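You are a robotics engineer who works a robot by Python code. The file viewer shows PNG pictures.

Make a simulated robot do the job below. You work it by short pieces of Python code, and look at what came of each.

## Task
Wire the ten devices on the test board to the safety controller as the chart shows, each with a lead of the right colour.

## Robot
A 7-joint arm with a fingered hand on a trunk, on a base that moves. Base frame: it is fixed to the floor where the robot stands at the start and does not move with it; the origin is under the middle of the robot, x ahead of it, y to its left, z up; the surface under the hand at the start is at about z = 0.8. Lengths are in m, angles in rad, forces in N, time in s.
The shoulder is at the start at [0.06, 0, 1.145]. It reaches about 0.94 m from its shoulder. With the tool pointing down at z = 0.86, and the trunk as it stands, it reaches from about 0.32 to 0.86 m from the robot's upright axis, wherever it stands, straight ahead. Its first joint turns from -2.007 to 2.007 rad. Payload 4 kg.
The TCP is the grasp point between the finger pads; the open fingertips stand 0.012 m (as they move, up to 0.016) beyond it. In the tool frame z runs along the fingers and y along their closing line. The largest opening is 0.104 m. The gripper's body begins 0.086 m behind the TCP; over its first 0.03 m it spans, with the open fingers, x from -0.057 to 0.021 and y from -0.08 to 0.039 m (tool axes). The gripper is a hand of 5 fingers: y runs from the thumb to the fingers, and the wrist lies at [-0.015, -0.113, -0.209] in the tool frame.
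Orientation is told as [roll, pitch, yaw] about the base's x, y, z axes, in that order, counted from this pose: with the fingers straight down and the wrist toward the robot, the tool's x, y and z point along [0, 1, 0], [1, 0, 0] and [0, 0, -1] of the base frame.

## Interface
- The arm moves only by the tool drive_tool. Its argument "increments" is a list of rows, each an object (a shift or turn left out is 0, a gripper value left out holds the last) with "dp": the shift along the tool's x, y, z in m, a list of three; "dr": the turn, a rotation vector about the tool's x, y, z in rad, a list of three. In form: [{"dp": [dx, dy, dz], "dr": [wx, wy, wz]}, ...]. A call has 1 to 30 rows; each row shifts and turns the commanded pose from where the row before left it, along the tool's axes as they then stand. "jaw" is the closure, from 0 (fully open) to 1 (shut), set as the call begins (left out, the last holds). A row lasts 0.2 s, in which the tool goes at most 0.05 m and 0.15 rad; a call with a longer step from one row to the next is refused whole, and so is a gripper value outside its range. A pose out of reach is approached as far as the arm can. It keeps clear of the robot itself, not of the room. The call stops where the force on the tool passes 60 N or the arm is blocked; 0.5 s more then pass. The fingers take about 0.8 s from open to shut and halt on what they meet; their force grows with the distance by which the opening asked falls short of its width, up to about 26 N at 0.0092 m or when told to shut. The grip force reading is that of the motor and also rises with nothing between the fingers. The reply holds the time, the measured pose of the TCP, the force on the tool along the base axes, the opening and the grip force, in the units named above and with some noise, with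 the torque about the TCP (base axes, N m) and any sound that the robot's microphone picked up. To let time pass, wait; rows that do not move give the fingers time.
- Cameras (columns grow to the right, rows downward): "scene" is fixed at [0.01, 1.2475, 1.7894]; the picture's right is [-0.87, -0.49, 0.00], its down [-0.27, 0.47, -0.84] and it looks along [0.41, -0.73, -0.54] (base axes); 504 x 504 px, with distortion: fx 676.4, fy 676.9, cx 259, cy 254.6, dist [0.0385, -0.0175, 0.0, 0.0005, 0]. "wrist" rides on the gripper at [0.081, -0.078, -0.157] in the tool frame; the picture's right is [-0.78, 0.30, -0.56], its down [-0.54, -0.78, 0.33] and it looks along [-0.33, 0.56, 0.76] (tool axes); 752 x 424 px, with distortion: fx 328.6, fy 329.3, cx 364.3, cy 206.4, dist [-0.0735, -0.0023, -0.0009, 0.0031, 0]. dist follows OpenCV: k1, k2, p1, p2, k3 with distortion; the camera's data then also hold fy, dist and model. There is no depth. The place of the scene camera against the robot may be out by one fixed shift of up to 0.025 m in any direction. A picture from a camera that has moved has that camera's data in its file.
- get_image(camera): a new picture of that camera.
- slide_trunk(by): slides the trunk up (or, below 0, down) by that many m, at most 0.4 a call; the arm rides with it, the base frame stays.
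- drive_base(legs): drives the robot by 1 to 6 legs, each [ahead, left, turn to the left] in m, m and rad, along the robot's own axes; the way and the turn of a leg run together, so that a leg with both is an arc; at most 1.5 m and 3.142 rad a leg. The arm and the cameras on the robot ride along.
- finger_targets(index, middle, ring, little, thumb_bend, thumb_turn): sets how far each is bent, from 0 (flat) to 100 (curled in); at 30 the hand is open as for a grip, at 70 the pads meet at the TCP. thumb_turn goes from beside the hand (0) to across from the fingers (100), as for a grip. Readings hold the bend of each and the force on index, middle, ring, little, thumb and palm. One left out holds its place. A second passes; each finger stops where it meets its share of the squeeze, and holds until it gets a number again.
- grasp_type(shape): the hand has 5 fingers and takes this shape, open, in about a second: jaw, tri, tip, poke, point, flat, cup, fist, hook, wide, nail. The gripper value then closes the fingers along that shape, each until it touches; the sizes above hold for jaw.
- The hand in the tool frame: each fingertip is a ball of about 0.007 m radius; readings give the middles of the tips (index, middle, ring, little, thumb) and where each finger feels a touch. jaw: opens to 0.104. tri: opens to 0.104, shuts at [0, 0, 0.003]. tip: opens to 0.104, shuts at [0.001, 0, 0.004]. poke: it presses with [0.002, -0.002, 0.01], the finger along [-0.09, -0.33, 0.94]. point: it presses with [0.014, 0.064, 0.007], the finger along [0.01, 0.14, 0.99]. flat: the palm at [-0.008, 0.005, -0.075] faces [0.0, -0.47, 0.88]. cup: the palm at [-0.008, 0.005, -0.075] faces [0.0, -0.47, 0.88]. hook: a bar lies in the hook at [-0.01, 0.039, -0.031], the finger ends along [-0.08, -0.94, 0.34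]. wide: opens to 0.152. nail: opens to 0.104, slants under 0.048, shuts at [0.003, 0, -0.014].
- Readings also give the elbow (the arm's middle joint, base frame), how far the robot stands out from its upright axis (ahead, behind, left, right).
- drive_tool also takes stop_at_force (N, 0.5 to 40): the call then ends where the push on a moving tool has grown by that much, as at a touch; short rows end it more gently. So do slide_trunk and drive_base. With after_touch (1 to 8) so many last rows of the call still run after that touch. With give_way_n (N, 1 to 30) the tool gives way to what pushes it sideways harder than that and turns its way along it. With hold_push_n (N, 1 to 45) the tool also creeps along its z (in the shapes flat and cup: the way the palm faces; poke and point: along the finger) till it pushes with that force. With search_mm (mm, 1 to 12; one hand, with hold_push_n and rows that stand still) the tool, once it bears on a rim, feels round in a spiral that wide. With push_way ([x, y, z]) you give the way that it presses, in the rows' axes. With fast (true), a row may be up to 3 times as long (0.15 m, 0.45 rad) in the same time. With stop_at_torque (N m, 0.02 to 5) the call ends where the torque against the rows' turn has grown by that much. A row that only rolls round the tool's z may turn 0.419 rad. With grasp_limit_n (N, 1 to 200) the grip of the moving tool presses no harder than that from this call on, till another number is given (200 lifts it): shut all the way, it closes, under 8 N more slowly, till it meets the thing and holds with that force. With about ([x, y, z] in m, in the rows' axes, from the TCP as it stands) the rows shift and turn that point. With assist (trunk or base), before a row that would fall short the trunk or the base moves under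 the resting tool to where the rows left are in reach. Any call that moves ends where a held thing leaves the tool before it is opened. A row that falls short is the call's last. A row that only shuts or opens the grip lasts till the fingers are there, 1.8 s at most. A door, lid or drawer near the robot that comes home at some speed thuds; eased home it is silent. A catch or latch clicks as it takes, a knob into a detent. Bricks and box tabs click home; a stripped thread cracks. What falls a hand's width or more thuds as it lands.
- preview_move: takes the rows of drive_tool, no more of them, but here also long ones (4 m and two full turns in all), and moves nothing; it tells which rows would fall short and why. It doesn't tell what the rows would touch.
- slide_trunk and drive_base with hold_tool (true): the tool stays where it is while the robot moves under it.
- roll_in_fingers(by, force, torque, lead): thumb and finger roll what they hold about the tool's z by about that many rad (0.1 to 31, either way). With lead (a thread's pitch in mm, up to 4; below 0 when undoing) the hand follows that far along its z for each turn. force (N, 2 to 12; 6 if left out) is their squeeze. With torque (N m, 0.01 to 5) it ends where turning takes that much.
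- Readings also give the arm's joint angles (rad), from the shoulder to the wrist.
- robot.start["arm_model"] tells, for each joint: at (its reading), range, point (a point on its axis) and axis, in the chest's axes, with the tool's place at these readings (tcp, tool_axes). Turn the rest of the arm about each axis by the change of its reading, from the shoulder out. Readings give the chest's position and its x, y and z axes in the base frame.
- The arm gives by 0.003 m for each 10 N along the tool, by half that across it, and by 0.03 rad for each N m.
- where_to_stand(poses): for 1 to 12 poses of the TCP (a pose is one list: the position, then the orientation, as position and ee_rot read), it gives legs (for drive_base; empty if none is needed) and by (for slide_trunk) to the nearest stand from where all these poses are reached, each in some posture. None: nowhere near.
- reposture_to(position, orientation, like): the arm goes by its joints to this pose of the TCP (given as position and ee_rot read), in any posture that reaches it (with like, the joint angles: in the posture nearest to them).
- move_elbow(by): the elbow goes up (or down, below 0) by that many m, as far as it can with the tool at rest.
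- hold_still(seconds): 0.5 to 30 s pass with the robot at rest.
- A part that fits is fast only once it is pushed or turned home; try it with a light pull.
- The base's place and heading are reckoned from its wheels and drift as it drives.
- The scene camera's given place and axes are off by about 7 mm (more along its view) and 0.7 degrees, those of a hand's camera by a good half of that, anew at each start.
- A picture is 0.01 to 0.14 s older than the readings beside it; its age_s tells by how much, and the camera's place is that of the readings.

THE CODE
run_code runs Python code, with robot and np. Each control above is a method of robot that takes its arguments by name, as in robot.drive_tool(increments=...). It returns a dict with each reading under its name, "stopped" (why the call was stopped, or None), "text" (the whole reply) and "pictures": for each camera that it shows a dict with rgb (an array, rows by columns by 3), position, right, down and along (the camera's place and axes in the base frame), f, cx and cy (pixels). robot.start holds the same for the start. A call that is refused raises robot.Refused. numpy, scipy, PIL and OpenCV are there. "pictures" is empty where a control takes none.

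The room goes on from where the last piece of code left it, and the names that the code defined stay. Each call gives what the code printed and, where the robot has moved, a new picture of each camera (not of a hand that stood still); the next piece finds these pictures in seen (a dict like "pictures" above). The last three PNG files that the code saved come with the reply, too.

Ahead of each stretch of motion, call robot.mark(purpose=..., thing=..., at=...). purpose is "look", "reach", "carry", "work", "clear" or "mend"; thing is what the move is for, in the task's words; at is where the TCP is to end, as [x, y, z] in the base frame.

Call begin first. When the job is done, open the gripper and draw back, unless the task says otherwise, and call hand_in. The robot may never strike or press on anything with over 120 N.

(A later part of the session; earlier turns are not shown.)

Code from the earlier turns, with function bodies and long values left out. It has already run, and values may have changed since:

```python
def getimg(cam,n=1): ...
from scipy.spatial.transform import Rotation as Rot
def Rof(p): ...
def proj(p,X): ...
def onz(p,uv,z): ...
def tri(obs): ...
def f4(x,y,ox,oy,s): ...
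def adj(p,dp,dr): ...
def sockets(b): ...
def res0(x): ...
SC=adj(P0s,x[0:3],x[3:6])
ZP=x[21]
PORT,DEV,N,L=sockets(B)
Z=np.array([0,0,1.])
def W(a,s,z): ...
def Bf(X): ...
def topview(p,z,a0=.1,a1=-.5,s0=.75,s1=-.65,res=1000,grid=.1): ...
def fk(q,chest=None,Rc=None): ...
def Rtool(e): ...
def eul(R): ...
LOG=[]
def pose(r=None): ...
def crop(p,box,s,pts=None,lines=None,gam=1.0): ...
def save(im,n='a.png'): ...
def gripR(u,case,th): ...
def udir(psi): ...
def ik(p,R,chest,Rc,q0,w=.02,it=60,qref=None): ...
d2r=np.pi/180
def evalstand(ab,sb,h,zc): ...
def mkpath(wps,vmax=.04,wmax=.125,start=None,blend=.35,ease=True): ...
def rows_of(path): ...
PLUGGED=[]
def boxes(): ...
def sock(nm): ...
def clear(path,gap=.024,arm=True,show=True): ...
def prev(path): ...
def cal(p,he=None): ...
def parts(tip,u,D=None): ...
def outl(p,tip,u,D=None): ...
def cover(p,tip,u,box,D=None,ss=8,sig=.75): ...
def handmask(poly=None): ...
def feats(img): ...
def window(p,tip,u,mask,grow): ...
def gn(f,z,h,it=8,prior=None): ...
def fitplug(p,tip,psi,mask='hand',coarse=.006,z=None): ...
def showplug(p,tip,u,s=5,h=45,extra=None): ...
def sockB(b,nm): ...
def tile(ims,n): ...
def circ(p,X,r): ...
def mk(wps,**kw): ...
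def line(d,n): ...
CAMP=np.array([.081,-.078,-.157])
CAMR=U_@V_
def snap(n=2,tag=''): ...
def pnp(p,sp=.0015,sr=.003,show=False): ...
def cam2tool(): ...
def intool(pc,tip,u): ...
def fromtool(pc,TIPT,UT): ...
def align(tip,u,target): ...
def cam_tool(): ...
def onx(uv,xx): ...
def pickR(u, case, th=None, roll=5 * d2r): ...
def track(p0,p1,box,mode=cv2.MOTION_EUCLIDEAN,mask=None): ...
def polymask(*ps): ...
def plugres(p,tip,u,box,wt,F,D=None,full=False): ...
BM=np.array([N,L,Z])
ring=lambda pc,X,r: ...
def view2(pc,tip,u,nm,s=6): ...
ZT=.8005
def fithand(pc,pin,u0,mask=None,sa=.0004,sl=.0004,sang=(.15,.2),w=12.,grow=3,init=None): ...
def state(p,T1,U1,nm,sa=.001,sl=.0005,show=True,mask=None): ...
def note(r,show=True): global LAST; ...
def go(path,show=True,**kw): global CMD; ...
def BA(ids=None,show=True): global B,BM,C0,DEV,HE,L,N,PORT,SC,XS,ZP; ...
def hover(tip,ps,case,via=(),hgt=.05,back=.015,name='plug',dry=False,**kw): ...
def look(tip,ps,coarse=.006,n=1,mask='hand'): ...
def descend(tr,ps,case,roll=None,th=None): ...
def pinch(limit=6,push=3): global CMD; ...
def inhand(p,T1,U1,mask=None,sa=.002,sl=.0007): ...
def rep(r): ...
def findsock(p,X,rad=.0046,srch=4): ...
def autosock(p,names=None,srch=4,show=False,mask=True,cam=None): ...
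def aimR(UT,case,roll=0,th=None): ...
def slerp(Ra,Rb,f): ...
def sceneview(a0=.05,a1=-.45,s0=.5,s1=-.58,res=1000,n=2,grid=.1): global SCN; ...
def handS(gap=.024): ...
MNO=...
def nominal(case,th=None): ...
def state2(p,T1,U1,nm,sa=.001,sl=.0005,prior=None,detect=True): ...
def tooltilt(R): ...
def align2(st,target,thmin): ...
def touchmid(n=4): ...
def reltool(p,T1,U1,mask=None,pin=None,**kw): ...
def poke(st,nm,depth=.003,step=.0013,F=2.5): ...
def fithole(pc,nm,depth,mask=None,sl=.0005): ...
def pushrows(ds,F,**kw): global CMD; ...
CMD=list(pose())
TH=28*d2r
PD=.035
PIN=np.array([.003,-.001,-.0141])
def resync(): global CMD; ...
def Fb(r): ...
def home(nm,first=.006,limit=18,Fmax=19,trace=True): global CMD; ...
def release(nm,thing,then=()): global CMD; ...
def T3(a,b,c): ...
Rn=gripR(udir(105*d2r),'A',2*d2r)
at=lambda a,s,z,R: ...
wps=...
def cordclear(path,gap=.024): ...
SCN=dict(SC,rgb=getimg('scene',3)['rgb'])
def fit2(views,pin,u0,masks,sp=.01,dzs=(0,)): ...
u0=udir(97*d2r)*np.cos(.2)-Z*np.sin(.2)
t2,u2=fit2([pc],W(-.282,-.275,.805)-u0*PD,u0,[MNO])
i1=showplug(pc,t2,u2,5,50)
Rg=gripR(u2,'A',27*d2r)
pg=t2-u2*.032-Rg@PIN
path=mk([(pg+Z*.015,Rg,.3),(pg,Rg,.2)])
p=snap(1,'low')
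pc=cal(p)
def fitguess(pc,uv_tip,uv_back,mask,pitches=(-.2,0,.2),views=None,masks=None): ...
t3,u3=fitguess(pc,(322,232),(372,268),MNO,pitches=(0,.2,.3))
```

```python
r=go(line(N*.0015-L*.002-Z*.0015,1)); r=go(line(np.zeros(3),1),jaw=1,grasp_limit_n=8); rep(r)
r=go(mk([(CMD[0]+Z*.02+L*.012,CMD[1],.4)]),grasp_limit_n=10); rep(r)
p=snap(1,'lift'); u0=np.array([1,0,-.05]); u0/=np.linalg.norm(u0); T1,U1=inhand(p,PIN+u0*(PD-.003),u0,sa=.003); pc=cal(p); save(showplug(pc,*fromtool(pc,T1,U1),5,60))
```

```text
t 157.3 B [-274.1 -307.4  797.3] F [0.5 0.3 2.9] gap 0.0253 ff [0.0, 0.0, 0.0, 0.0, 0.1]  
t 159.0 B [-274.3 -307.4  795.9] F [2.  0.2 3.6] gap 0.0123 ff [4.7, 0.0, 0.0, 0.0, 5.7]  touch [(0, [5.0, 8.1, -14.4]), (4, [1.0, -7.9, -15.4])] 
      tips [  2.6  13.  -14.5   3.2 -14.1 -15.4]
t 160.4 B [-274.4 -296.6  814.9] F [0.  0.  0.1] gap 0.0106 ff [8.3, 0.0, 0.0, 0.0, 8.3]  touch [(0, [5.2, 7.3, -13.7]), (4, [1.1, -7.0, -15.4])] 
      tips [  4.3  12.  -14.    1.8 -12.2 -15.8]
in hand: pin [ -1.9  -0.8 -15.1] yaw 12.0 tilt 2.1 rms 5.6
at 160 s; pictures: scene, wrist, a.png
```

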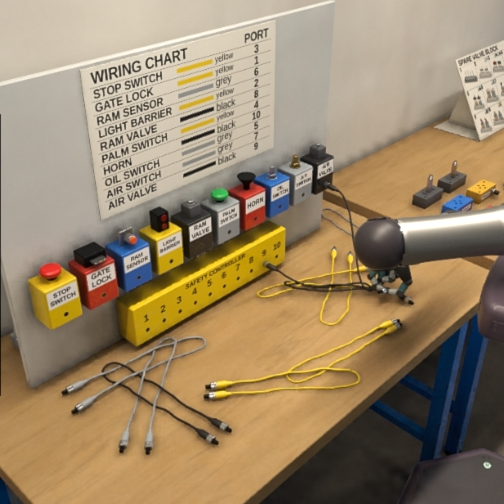

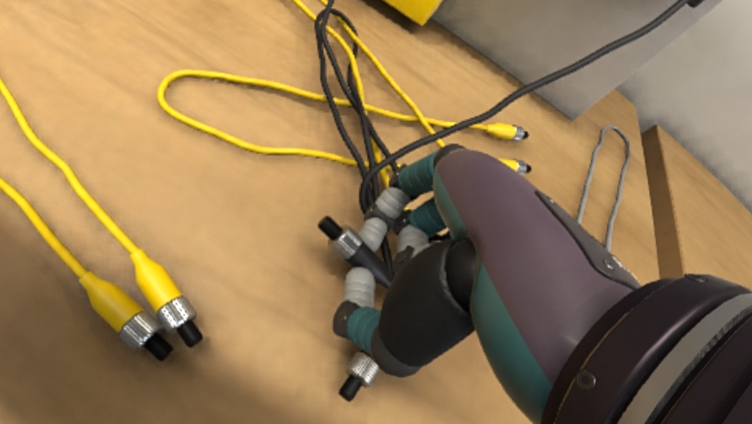

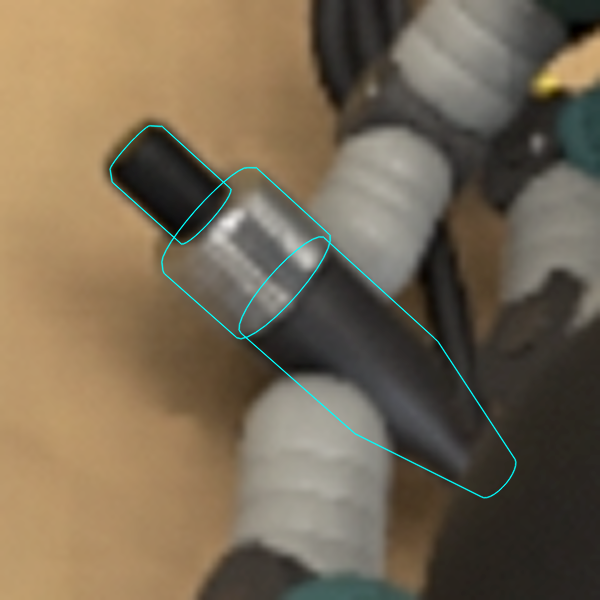

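```python
robot.mark(purpose='carry',thing='second black lead, drawn free toward port 10',at=[float(v) for v in W(-.25,0,.83)])
R1=gripR(udir(95*d2r),'A',10*d2r)
for s_ in(-.2,-.1):
    r=go(mk([(W(-.265,s_,.828),R1,.45)])); rep(r)
    if r['stopped'] or np.linalg.norm(Fb(r))>4: break
p=snap(1,'way'); T1,U1=inhand(p,T1,U1,sa=.003)
save(sceneview(a0=.03,a1=-.42,s0=.15,s1=-.45,res=1500,n=2,grid=.05))
```

```text
t 162.5 B [-266.1 -200.3  827.9] F [-0.7 -0.2 -0.2] gap 0.0105 ff [8.1, 0.1, 0.0, 0.0, 8.3]  touch [(0, [5.4, 7.7, -14.2]), (4, [0.8, -7.8, -15.0])] 
      tips [  4.3  12.  -14.    1.8 -12.2 -15.8]
t 164.8 B [-266.4 -100.5  827.6] F [0.1 0.5 0.4] gap 0.0105 ff [8.2, 0.0, 0.0, 0.1, 8.3]  touch [(0, [4.8, 8.2, -13.8]), (4, [0.4, -7.8, -15.0])] 
      tips [  4.3  12.  -14.    1.8 -12.2 -15.8]
in hand: pin [ -0.4  -0.6 -14.2] yaw 5.4 tilt -8.3 rms 6.9
at 165 s; pictures: scene, wrist, a.png
```

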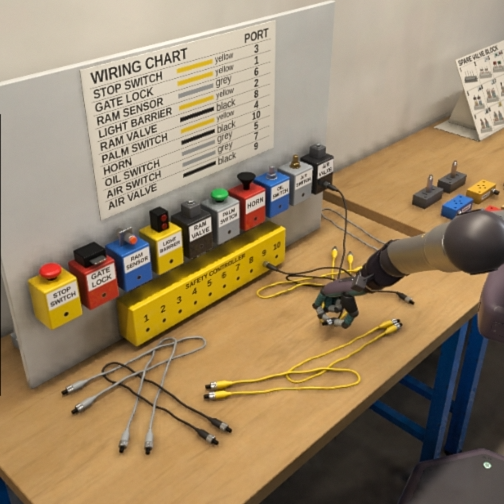

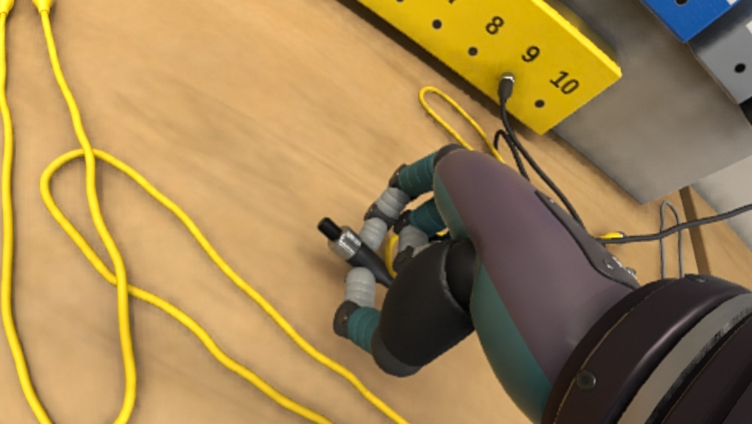

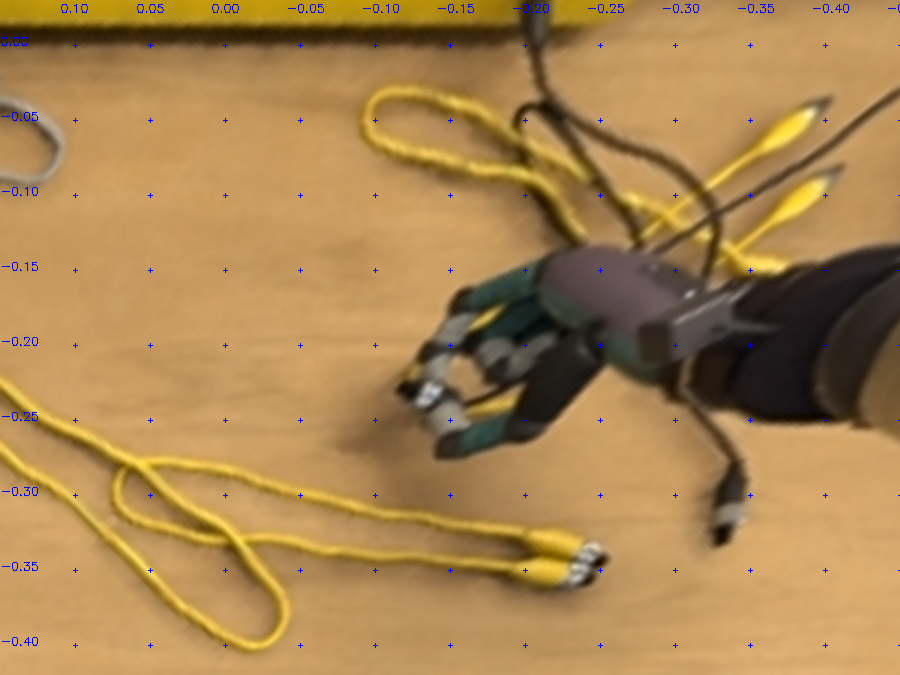

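```python
ps=50*d2r; u=udir(ps); X=W(-.185,-.05,ZP+.0015)
R1=gripR(udir(ps+5*d2r),'A',-4*d2r)
robot.mark(purpose='mend',thing='plug of the second black lead, grip anew',at=[float(v) for v in X-R1@PIN])
path=mk([(X+Z*.025-R1@PIN-u*.015,R1,.6),(X-R1@PIN,R1,.3)]); clear(path,.012); r=go(path)
r=go(line(np.zeros(3),1),jaw=.77); resync()
R2=gripR(u,'A',TH); r=go(mk([(X+Z*.012-u*.004-R2@PIN,R2,.8)]))
p,pc,tip,ps,tr=look(X+u*.03,ps,coarse=.006,mask=MNO); save(showplug(pc,tip,udir(ps),5,50))
```

```text
rows 15 near(d,row,sphere/52): {'table': (0.001, 15, 0)} ik 0.0 q [-0.97  1.16 -0.58  1.59 -0.23  0.53  1.74]
t 168.1 B [-188.   -54.1  796.8] F [-0.7 -0.7  0.9] gap 0.0106 ff [8.1, 0.0, 0.1, 0.0, 8.1]  touch [(0, [4.4, 6.7, -13.9]), (4, [1.2, -8.4, -14.8])] 
t 169.6 B [-187.9  -54.1  796.7] F [-0.1  0.  -0. ] gap 0.0235 ff [0.0, 0.0, 0.0, 0.1, 0.1]  
t 171.7 B [-184.1  -50.6  806.7] F [ 0.3  0.3 -0.1] gap 0.0234 ff [0.1, 0.1, 0.0, 0.0, 0.0]  
pnp 7 shift [ 0.85 -0.64 -0.69] turn [-0.1  0.2  0.2] rms px 0.03
plug [-0.1831 -0.0243  0.8076] 58.9 2.5
at 172 s; pictures: scene, wrist, a.png
```

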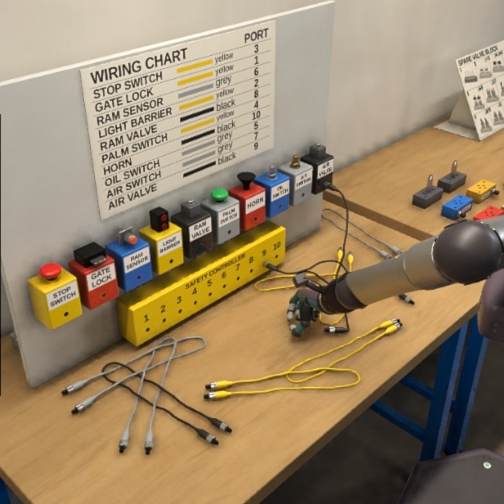

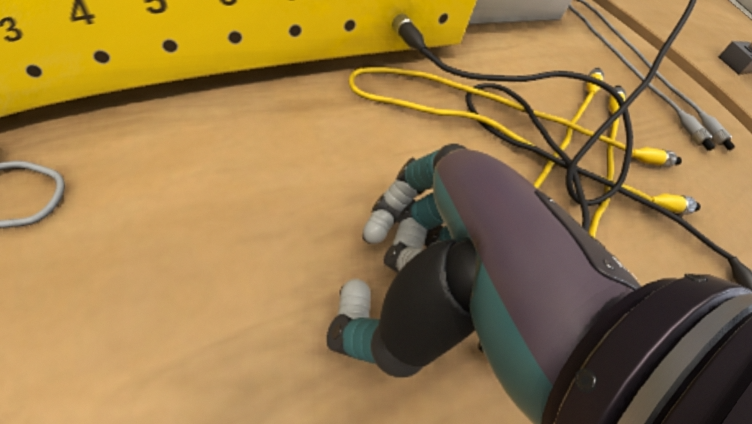

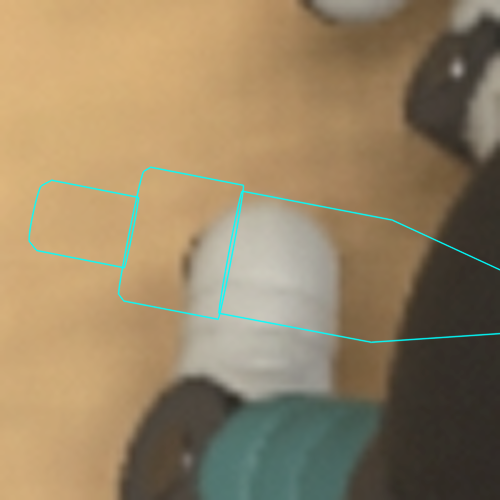

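```python
save(sceneview(a0=.03,a1=-.38,s0=.1,s1=-.45,res=1800,n=4,grid=.05)); save(crop(p,(440,40,752,300),3.5,gam=.7),'b.png')
```

```text
at 172 s; pictures: a.png, b.png
```

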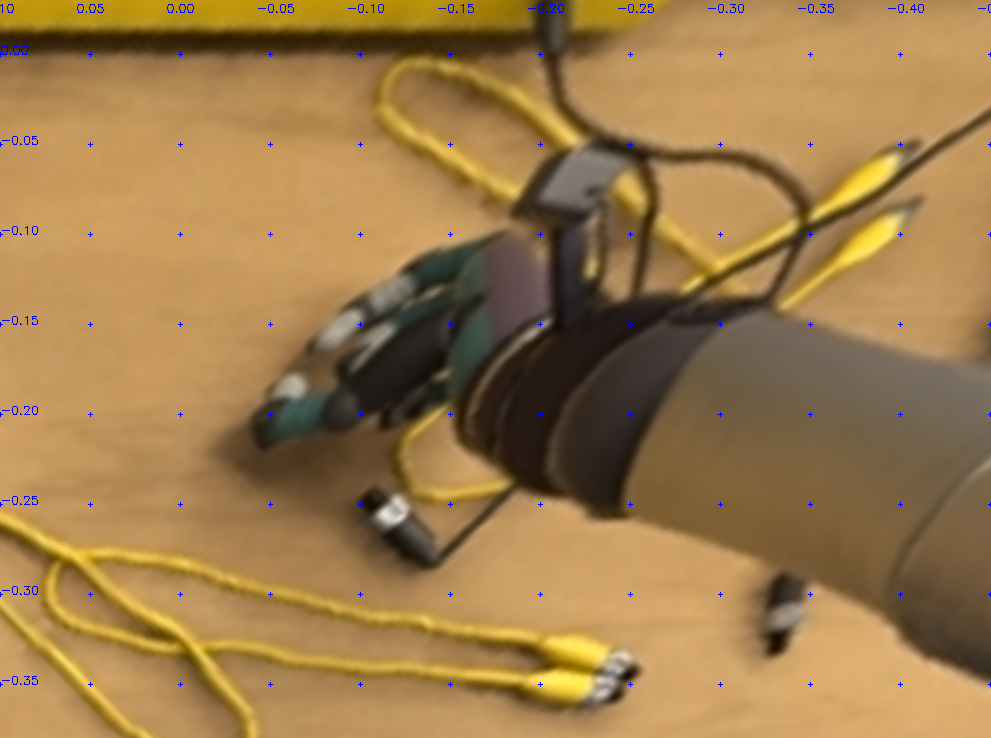

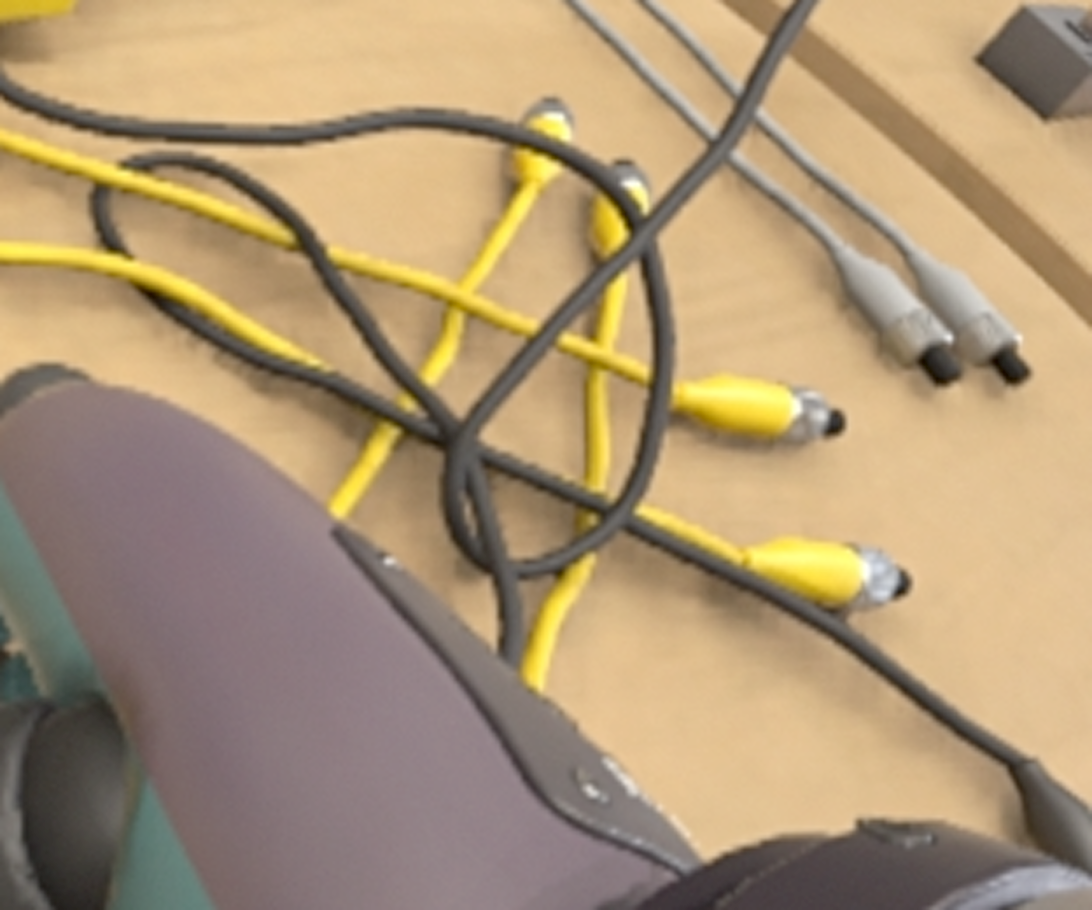

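```python
def pickpose(tr,ps,case,th=None,side=0):
    u=udir(ps); Rg=gripR(u,case,TH if th is None else th); l=np.cross(Z,u)
    return np.array([tr[0],tr[1],tr[2]])-u*PD-Rg@PIN+l*side,Rg
def hover(tip,ps,case,via=(),hgt=.035,back=.0,name='plug',dry=False,purpose='reach',jaw=.77,th=None,**kw):
    pg,Rg=pickpose(np.array([tip[0],tip[1],ZP]),ps,case,th)
    path=mk(list(via)+[(pg+Z*hgt-udir(ps)*back,Rg,.8)],**kw); clear(path); cordclear(path)
    if dry: prev(path[:31]); return path
    robot.mark(purpose=purpose,thing=name,at=[float(v) for v in pg]); go(path,jaw=jaw)
CORDS={'d9':[(-.045,-.385,.986),(-.08,-.375,.965),(-.12,-.32,.89),(-.17,-.25,.83)]}
tip=W(-.243,-.103,ZP); ps=44*d2r
hover(tip,ps,'A',via=[(CMD[0]+Z*.025-N*.02-L*.02,CMD[1],.6)],name='plug of the second black lead',purpose='mend')
p,pc,tip,ps,tr=look(tip,ps,coarse=.009,mask=MNO); save(np.concatenate([showplug(pc,tip,udir(ps),4,60),topview(pc,ZP-.003,a0=Bf(tip)[0]+.05,a1=Bf(tip)[0]-.07,s0=Bf(tip)[1]+.04,s1=Bf(tip)[1]-.08,res=4000,grid=.02)[:480,:480]],1))
```

```text
rows 7 near(d,row,sphere/52): {'table': (0.012, 0, 7)} ik 0.0 q [-1.43  1.24 -0.85  2.24  0.   -0.18  2.3 ]
   cords {}
t 173.5 B [-264.9 -125.1  827.2] F [ 0.8  0.1 -0.8] gap 0.0234 ff [0.0, 0.0, 0.1, 0.0, 0.0]  
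pnp 4 shift [ 0.18 -0.03 -0.8 ] turn [0.2 0.9 0. ] rms px 0.02
plug [-0.2475 -0.0995  0.8076] 43.3 7.2
at 174 s; pictures: scene, wrist, a.png
```

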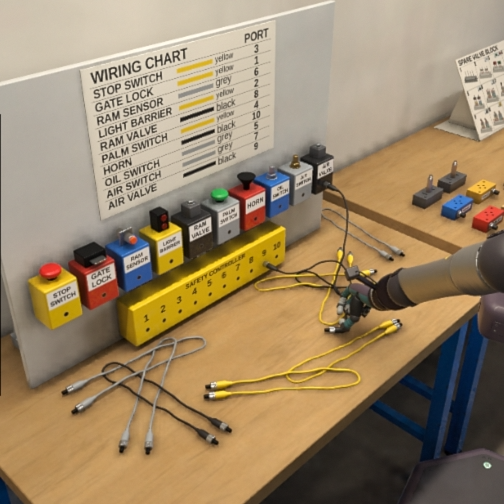

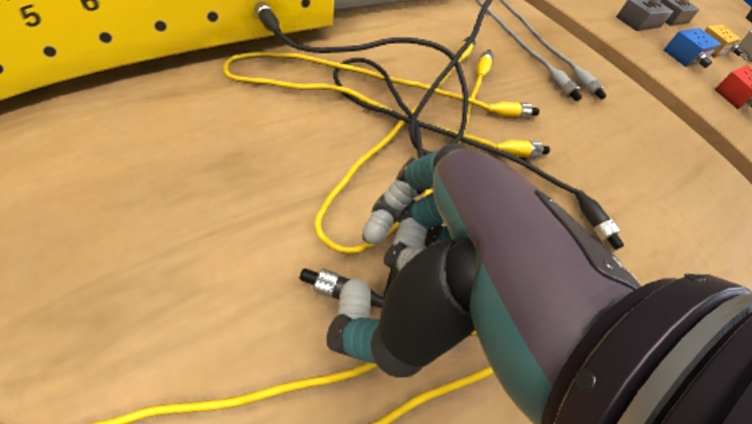

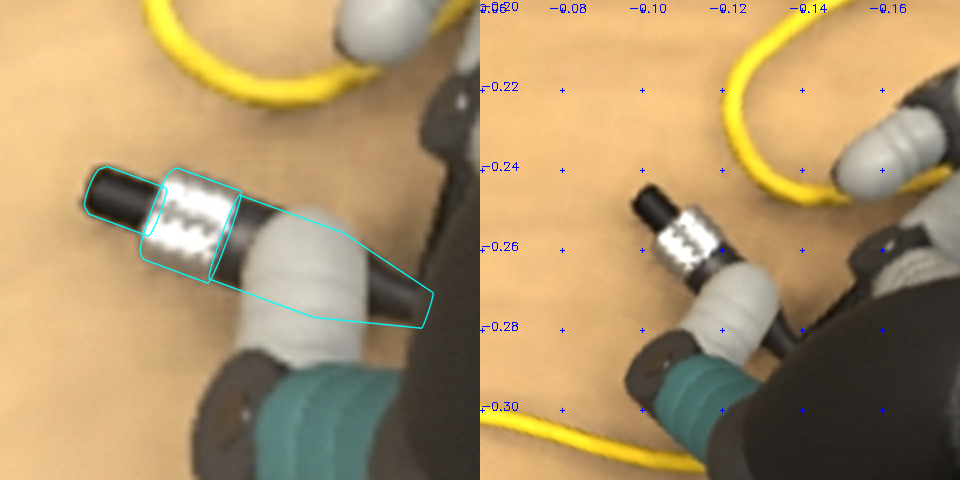

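```python
ZB=.8080
def grab(tr,ps,case,th=None,side=0,limit=8,lift=.015,show=True):
    pg,Rg=pickpose(tr,ps,case,th,side); pg=pg+Z*(ZB-ZP)
    path=mk([(pg+Z*.016,Rg,.4),(pg+Z*.004,Rg,.3)]); clear(path,show=False); go(path,show=False)
    e=pg-pose()[0]; d=e-Z*.0005; n=max(2,int(np.ceil(abs(d[2])/.0015)))
    r=go(line(d,n),stop_at_force=2.5); p_,R_=pose(); print('   ball heights',((np.array(r['fingertips'])@R_.T+p_)[[0,4],2]*1000).round(1),'err',(BM@(p_-pg)*1000).round(1))
    if r['stopped']: resync()
    pa=snap(1,'touch')
    r=go(line(np.zeros(3),1),jaw=1,grasp_limit_n=limit); rep(r)
    r=go(mk([(CMD[0]+Z*lift,CMD[1],.4)]),grasp_limit_n=10); rep(r)
    p=snap(1,'lift'); T1,U1=inhand(p,*nominal(case,th),sa=.003); pc=cal(p)
    if show: save(np.concatenate([crop(pa,(295,200,415,320),4,gam=.7),crop(pc,(295,200,415,320),4,None,outl(pc,*fromtool(pc,T1,U1)),.7)],1))
    return T1,U1
T1,U1=grab(tr,ps,'A',th=26*d2r)
```

```text
t 175.8 B [-269.3 -121.1  793.6] F [0.3 0.2 1. ] gap 0.0234 ff [0.0, 0.0, 0.0, 0.0, 0.6]  touch [(4, [-3.1, -22.4, -6.9])] 
   ball heights [806.4 807.6] err [ 0.5  0.6 -1.3]
t 177.3 B [-269.7 -120.9  793.5] F [-0.  -0.2  0.9] gap 0.009 ff [5.0, 0.0, 0.0, 0.1, 5.2]  touch [(0, [3.2, 5.8, -13.5]), (4, [2.9, -8.9, -15.3])] 
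   off by [-0.1 -0.5 -2.5] mm 0.007 rad q [-1.457, 1.351, -0.819, 2.176, -0.182, -0.155, 2.573]
      tips [  3.1  11.2 -13.3   1.9 -13.6 -15.2]
t 178.4 B [-269.6 -118.9  810.2] F [0.1 0.  0. ] gap 0.008 ff [5.9, 0.1, 0.1, 0.0, 5.7]  touch [(0, [3.0, 5.7, -12.6]), (4, [3.0, -7.3, -14.7])] 
      tips [  3.1  11.2 -13.3   1.9 -13.6 -15.2]
in hand: pin [  1.1  -1.7 -14.7] yaw -5.1 tilt 23.5 rms 6.6
at 178 s; pictures: scene, wrist, a.png
```

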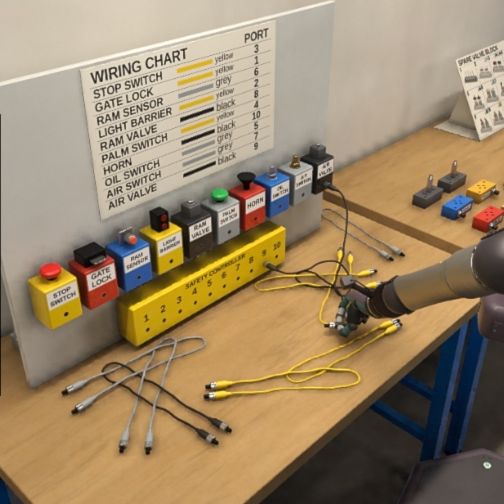

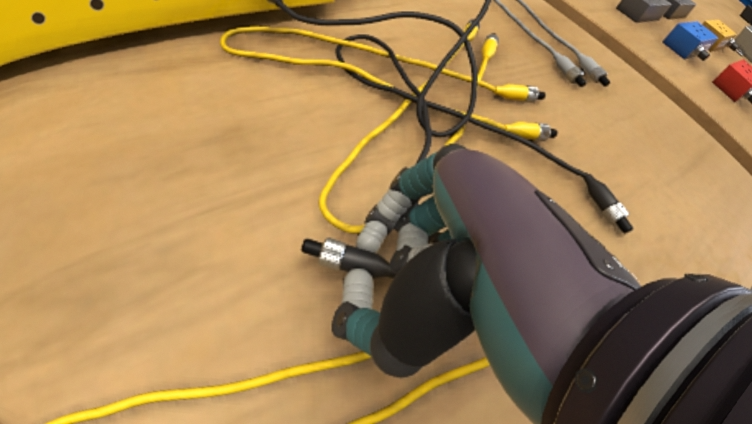

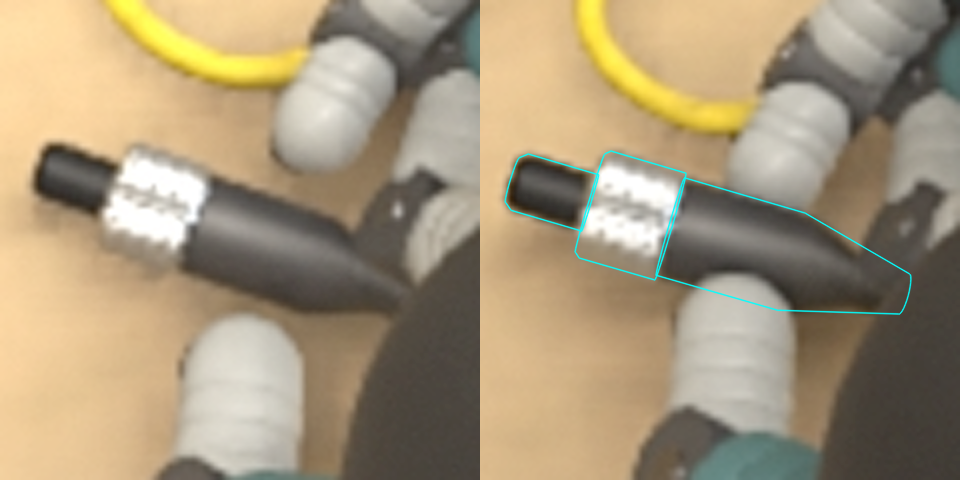

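```python
def aim(T1,U1,nm,case,thmin,roll=0):
    """hand pose with the tip at the socket's mouth: plug along N, but the hand leaning at least thmin"""
    R=aimR(U1,case,roll=0); th=tooltilt(R)
    R=Rot.from_rotvec(N*roll*(1 if case=='A' else -1)).as_matrix()@(Rot.from_rotvec(-L*max(0,thmin-th)).as_matrix()@R)
    return sock(nm)-R@T1,R
def align2(st,target,thmin):
    u=st['u']; dR=Rot.from_rotvec(np.cross(u,N)).as_matrix(); R=dR@CMD[1]; th=tooltilt(R)
    if th<thmin:
        ax=np.cross(R[:,2],N); dR=Rot.from_rotvec(ax/np.linalg.norm(ax)*(thmin-th)).as_matrix()@dR
    return target+dR@(CMD[0]-st['tip']),dR@CMD[1],dR@u
def carry(nm,thing,via,case='A',thmin=28*d2r,roll=0,so=.016,dry=False,limit=12,speed=.7):
    pi_,Ri=aim(T1,U1,nm,case,thmin,roll)
    wp=[(W(*v[:3]),slerp(CMD[1],Ri,v[3]),speed) for v in via]+[(pi_-N*(so+.02)+Z*.008,Ri,.55),(pi_-N*so,Ri,.3)]
    path=mk(wp); clear(path+[(pi_+N*.0108,Ri)],.012); cordclear(path+[(pi_+N*.0108,Ri)],.012)
    if dry: prev(path[:31]); return path
    robot.mark(purpose='carry',thing=thing,at=[float(v) for v in pi_+N*.0108]); r=go(path,grasp_limit_n=limit); rep(r); return r
def boxes():
    bx={'board':([.058,-.465,.7],[.1,.465,1.6]),'ctrl':([0,-.245,.8],[.06,.245,.915]),'dev':([0,-.425,.958],[.06,.425,1.055]),'knobs':([.012,-.42,1.05],[.06,.42,1.10]),'table':([-.44,-.6,.7],[.3,.6,ZT]),'table2':([-.45,-1.8,.7],[.4,-.6,.83])}
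    for nm in PLUGGED:
        c=Bf(sock(nm)); bx[nm]=([-.045,c[1]-.006,c[2]-.006],[0,c[1]+.006,c[2]+.006])
    return bx
r=carry('p10','second black lead to port 10',[(-.24,-.12,.86,.2),(-.11,-.19,.872,.9)],roll=12*d2r)
k1=snap(1,'near'); st=state2(k1,T1,U1,'p10'); save(view2(st['pc'],st['tip'],st['u'],'p10'))
```

```text
rows 17 near(d,row,sphere/52): {'ctrl': (0.014, 17, 0), 'dev': (-0.006, 17, 50), 'knobs': (0.013, 17, 50), 'table': (0.016, 0, 7), 'p9': (0.002, 17, 3)} ik 0.0 q [-0.52  1.18 -0.59  1.38 -0.11  0.61  2.49]
   cords {}
t 182.0 B [ -42.9 -205.7  828.9] F [ 0.  -0.9  0.7] gap 0.0079 ff [6.3, 0.0, 0.0, 0.0, 6.1]  touch [(0, [3.5, 5.7, -13.1]), (4, [2.9, -8.7, -14.9])] 
      tips [  3.1  11.2 -13.3   3.2 -13.9 -15.1]
in hand: pin [  1.5  -1.7 -14.4] yaw -3.9 tilt 22.8 rms 6.0 | tip-socket [-13.3  -0.6   1.4] dir [ 0.995 -0.037  0.092] ['p10'] cam off [ 0.2  0.5 -0. ]
at 182 s; pictures: scene, wrist, a.png
```

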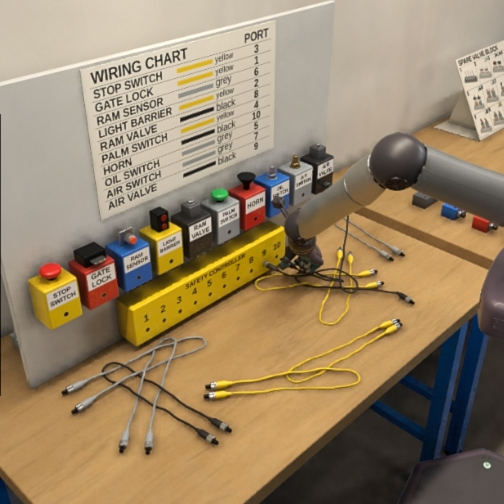

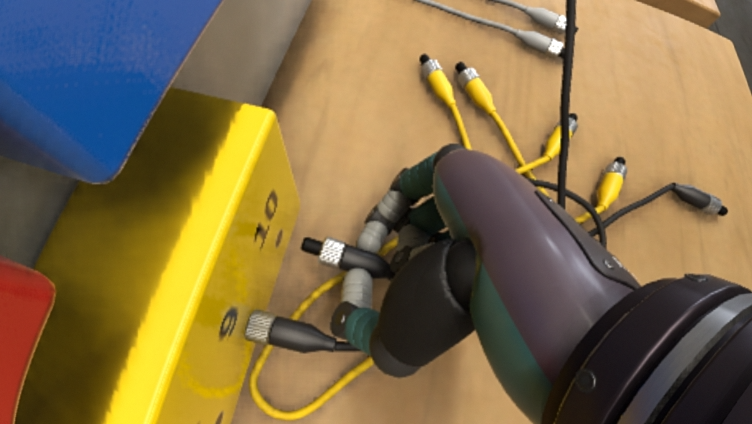

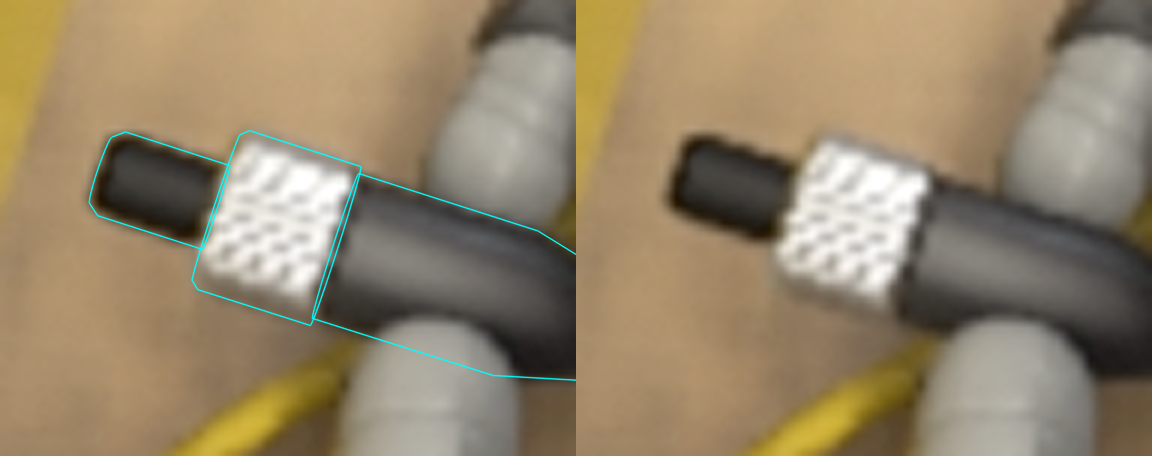

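```python
CUBE=np.array([CAMP+CAMR@np.array([i*.0125,j*.0125,-.0125+k*.0125]) for i in(-1,1) for j in(-1,1) for k in(-1,1)])
def camfront(p,R): return max(Bf(p+R@c_)[0] for c_ in CUBE)
for l_ in LOG:
    if l_['t'] in(53.2,141.7): print(l_['t'],camfront(*pose(l_)),BM@np.array(l_['moment']),Fb(l_))
for th in(28,30,32,34):
    p_,R_,u_=align2(st,sock('p10'),th*d2r); print(th,'entry',round(camfront(p_,R_),4),'home',round(camfront(p_+N*.0135,R_),4),(BM@u_).round(3))
```

```text
53.2 -0.02349880547401192 [ 0.0307  0.0804 -0.05  ] [-11.893   -1.5543  -1.4   ]
141.7 -0.005680928515731403 [ 0.0169 -0.223  -0.11  ] [-19.3862   1.0991  -0.48  ]
28 entry -0.0134 home 0.0001 [ 0.995 -0.017  0.096]
30 entry -0.0192 home -0.0057 [ 0.991 -0.023  0.13 ]
32 entry -0.025 home -0.0115 [ 0.986 -0.029  0.164]
34 entry -0.0308 home -0.0173 [ 0.98  -0.035  0.197]
at 182 s; pictures: none, as the robot has not moved
```

```python
def enter(st,nm,thing,thmin):
    global T1,U1
    p_,R_,u_=align2(st,sock(nm)-N*.0045,thmin)
    robot.mark(purpose='work',thing=thing,at=[float(v) for v in p_+N*.015])
    r=go(mk([(p_,R_,.25)]),show=False)
    k2=snap(1,'near'); s2=state2(k2,st['T'],st['U'],nm,prior=st['off']); i1=view2(s2['pc'],s2['tip'],s2['u'],nm,4)
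    r=poke(s2,nm,depth=.0035,F=3.)
    k3=snap(1,'push'); c0=adj(cal(k3),*s2['off']); tip,u=fromtool(c0,s2['T'],s2['U']); print('   rigid prediction',((Bf(tip)-Bf(sock(nm)))*1000).round(1))
    t3,u3,v=fithole(c0,nm,.003); save(np.concatenate([i1,view2(c0,t3,u3,nm,4)],0)); T1,U1=s2['T'],s2['U']; return s2,v,r
s2,v,r=enter(st,'p10','black plug into port 10',29.5*d2r)
```

```text
in hand: pin [  1.4  -1.7 -14.3] yaw -3.9 tilt 22.8 rms 6.5 | tip-socket [-5.9 -0.2 -2.2] dir [ 0.993 -0.026  0.114] ['p10'] cam off [ 0.8  1.1 -0.1]
t 185.1 B [ -29.2 -205.3  826.7] F [-2.3  0.  -0.4] gap 0.0072 ff [9.5, 0.0, 0.1, 0.0, 9.0]  touch [(0, [3.8, 5.4, -13.2]), (4, [3.9, -8.1, -13.2])] STOP stopped in row 7: the force on the tool changed by as much as was aske
   off by [-2.8 -1.  -1.8] mm 0.002 rad q [-0.585, 1.203, -0.651, 1.452, -0.04, 0.527, 2.48]
   rigid prediction [0.3 0.1 0.2]
depth 0.3  side 1.5  yaw 1.2 pitch 6.6 rms 7.0
at 185 s; pictures: scene, wrist, a.png
```

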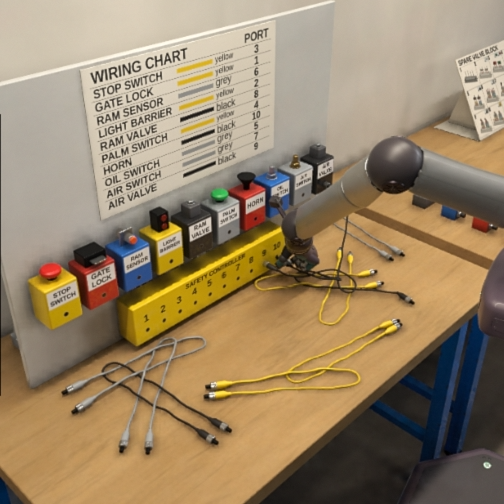

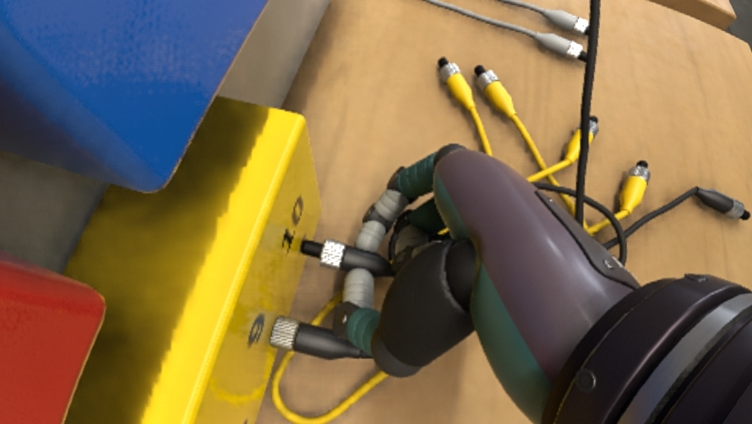

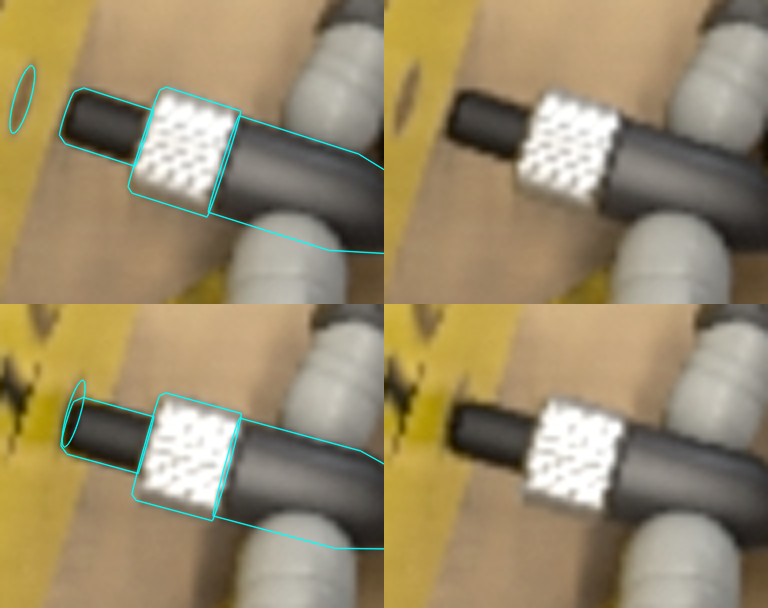

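```python
import time, inspect
k=snap(2,'now'); c0=adj(cal(k),*s2['off'])
t3,u3,v=fithole(c0,'p10',.001)
save(view2(c0,t3,u3,'p10',6),'a.png')
save(k['rgb'],'b.png')
```

```text
depth -0.1  side 1.6  yaw 1.1 pitch 5.3 rms 6.8
at 185 s; pictures: a.png, b.png
```

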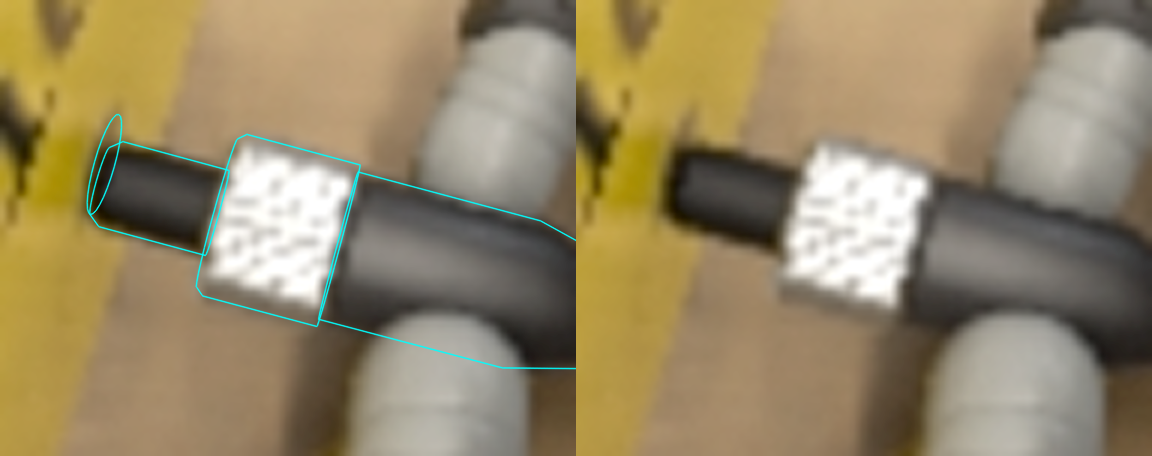

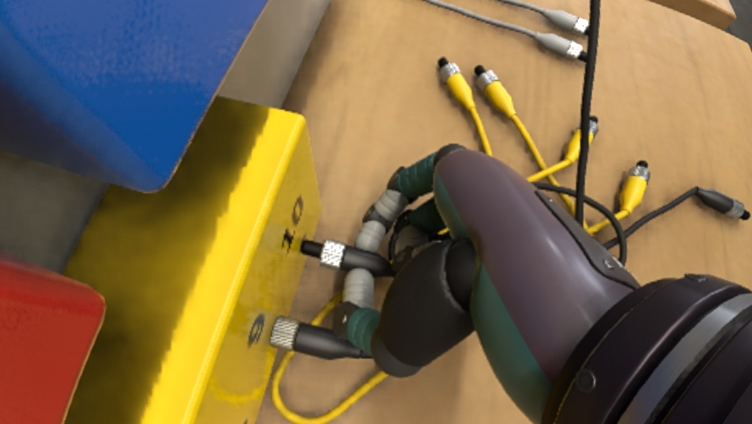

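```python
robot.mark(purpose='work',thing='black lead plug into port 10',at=[float(v) for v in CMD[0]+N*.011])
c_=CMD[0].copy(); R_=CMD[1]
d=-L*.0015+Z*.0006
path=[tuple(CMD),(c_-N*.0012+d*.3,R_),(c_-N*.0012+d,R_),(c_+d,R_),(c_+d+N*.0013,R_),(c_+d+N*.0026,R_),(c_+d+N*.0039,R_)]
r=go(path,stop_at_force=3.)
k3=snap(1,'push'); c0=adj(cal(k3),*s2['off']); tip,u=fromtool(c0,s2['T'],s2['U']); print('rigid prediction',((Bf(tip)-Bf(sock('p10')))*1000).round(1))
t3,u3,v=fithole(c0,'p10',.003); save(view2(c0,t3,u3,'p10',5),'a.png')
```

```text
t 186.9 B [ -28.9 -206.9  827.5] F [-1.  -0.8  0.9] gap 0.007 ff [8.8, 0.1, 0.0, 0.1, 8.3]  touch [(0, [3.3, 5.8, -12.6]), (4, [1.9, -7.3, -14.7])] STOP stopped in row 6: the force on the tool changed by as much as was aske
   off by [-3.6 -0.1  0.2] mm 0.0 rad q [-0.583, 1.203, -0.651, 1.452, -0.038, 0.525, 2.477]
rigid prediction [ 1.5 -0.8  1.1]
depth 0.7  side -0.2  yaw -0.2 pitch 5.7 rms 6.6
at 187 s; pictures: scene, wrist, a.png
```

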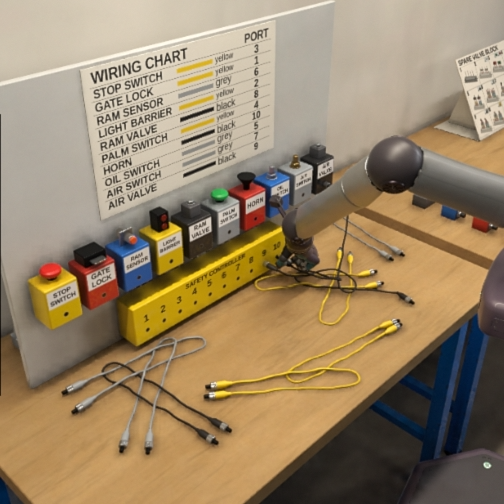

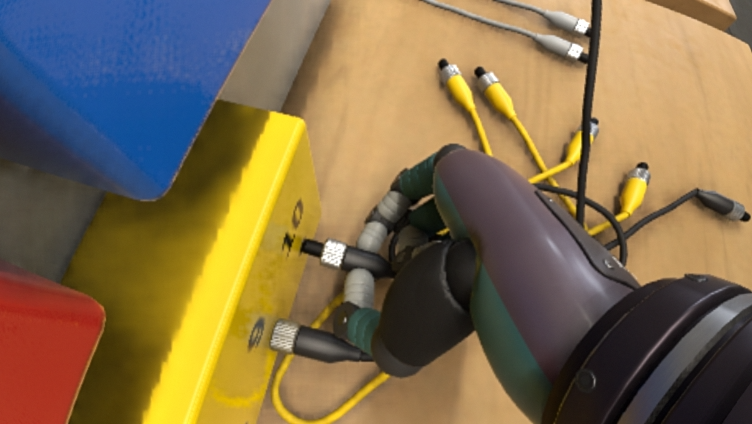

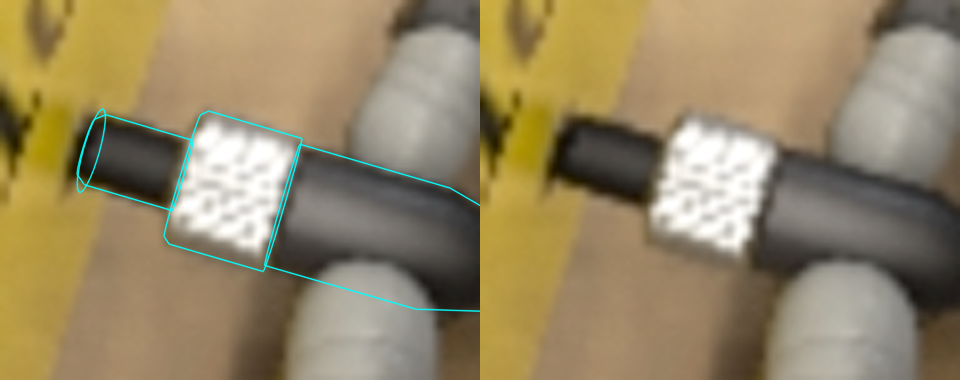

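```python
los=c0['position']-sock('p10'); los=BM@los; print(los); los[0]=0; los/=np.linalg.norm(los)
c_=CMD[0].copy(); R_=CMD[1]
d=-(L*los[1]+Z*los[2])*.002+L*.0002
path=[tuple(CMD),(c_-N*.0014+d*.3,R_),(c_-N*.0014+d,R_),(c_+d,R_),(c_+d+N*.0012,R_),(c_+d+N*.0024,R_),(c_+d+N*.0036,R_)]
r=go(path,stop_at_force=3.5)
k3=snap(1,'push'); c0=adj(cal(k3),*s2['off']); tip,u=fromtool(c0,s2['T'],s2['U']); print('rigid prediction',((Bf(tip)-Bf(sock('p10')))*1000).round(1))
t3,u3,v=fithole(c0,'p10',.003); save(view2(c0,t3,u3,'p10',5),'a.png')
```

```text
[-0.0335  0.0382  0.1724]
t 188.7 B [ -29.7 -206.7  825.7] F [-2.5  0.1  0.4] gap 0.0071 ff [9.4, 0.0, 0.0, 0.1, 9.2]  touch [(0, [3.0, 5.9, -13.5]), (4, [2.5, -8.0, -14.8])] STOP stopped in row 6: the force on the tool changed by as much as was aske
   off by [-4.4  0.4  0.2] mm 0.0 rad q [-0.583, 1.206, -0.653, 1.452, -0.037, 0.524, 2.477]
rigid prediction [ 1.  -1.4 -1.8]
depth 0.2  side 0.4  yaw 1.0 pitch 5.7 rms 6.9
at 189 s; pictures: scene, wrist, a.png
```

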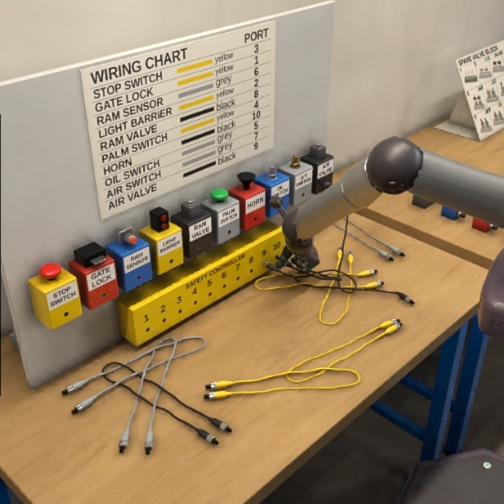

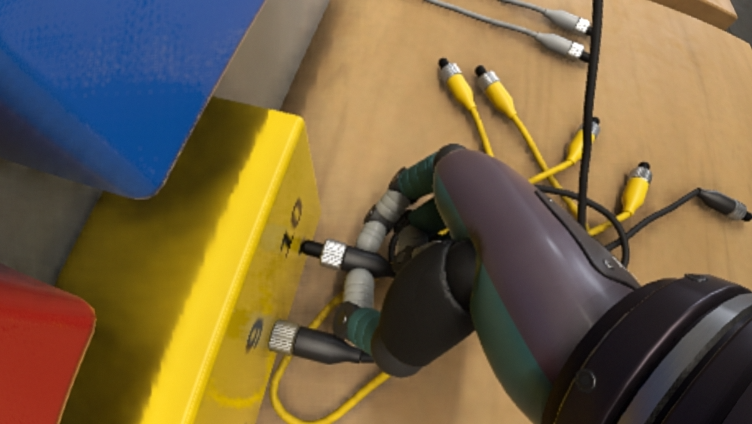

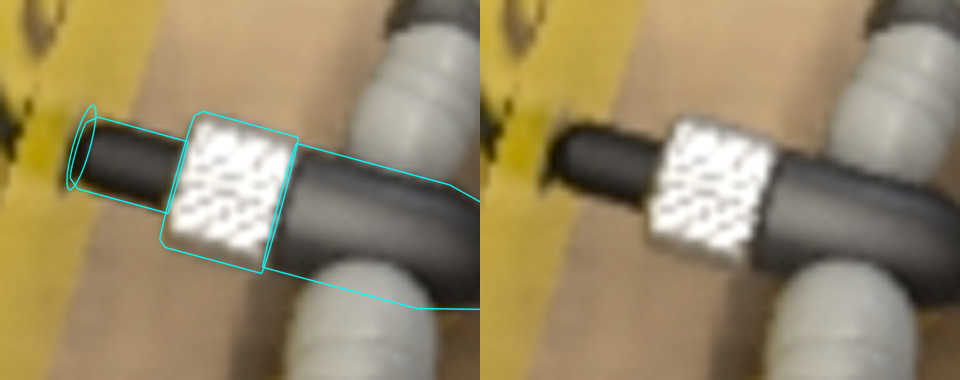

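```python
sc=dict(SC,rgb=getimg('scene',12)['rgb'])
q=proj(sc,sock('p10'))[0]; print(q)
bx=(int(q[0])-40,int(q[1])-20,int(q[0])+32,int(q[1])+34)
ol=[ring(sc,sock(k),.0046) for k in('p7','p8')]+outl(sc,sock('p10'),N)+outl(sc,sock('p9')+N*.0108,N)
save(np.concatenate([crop(sc,bx,10,None,ol,.8),crop(sc,bx,10,gam=.8)],1),'a.png')
```

```text
[276.1928 256.0334]
at 189 s; pictures: a.png
```

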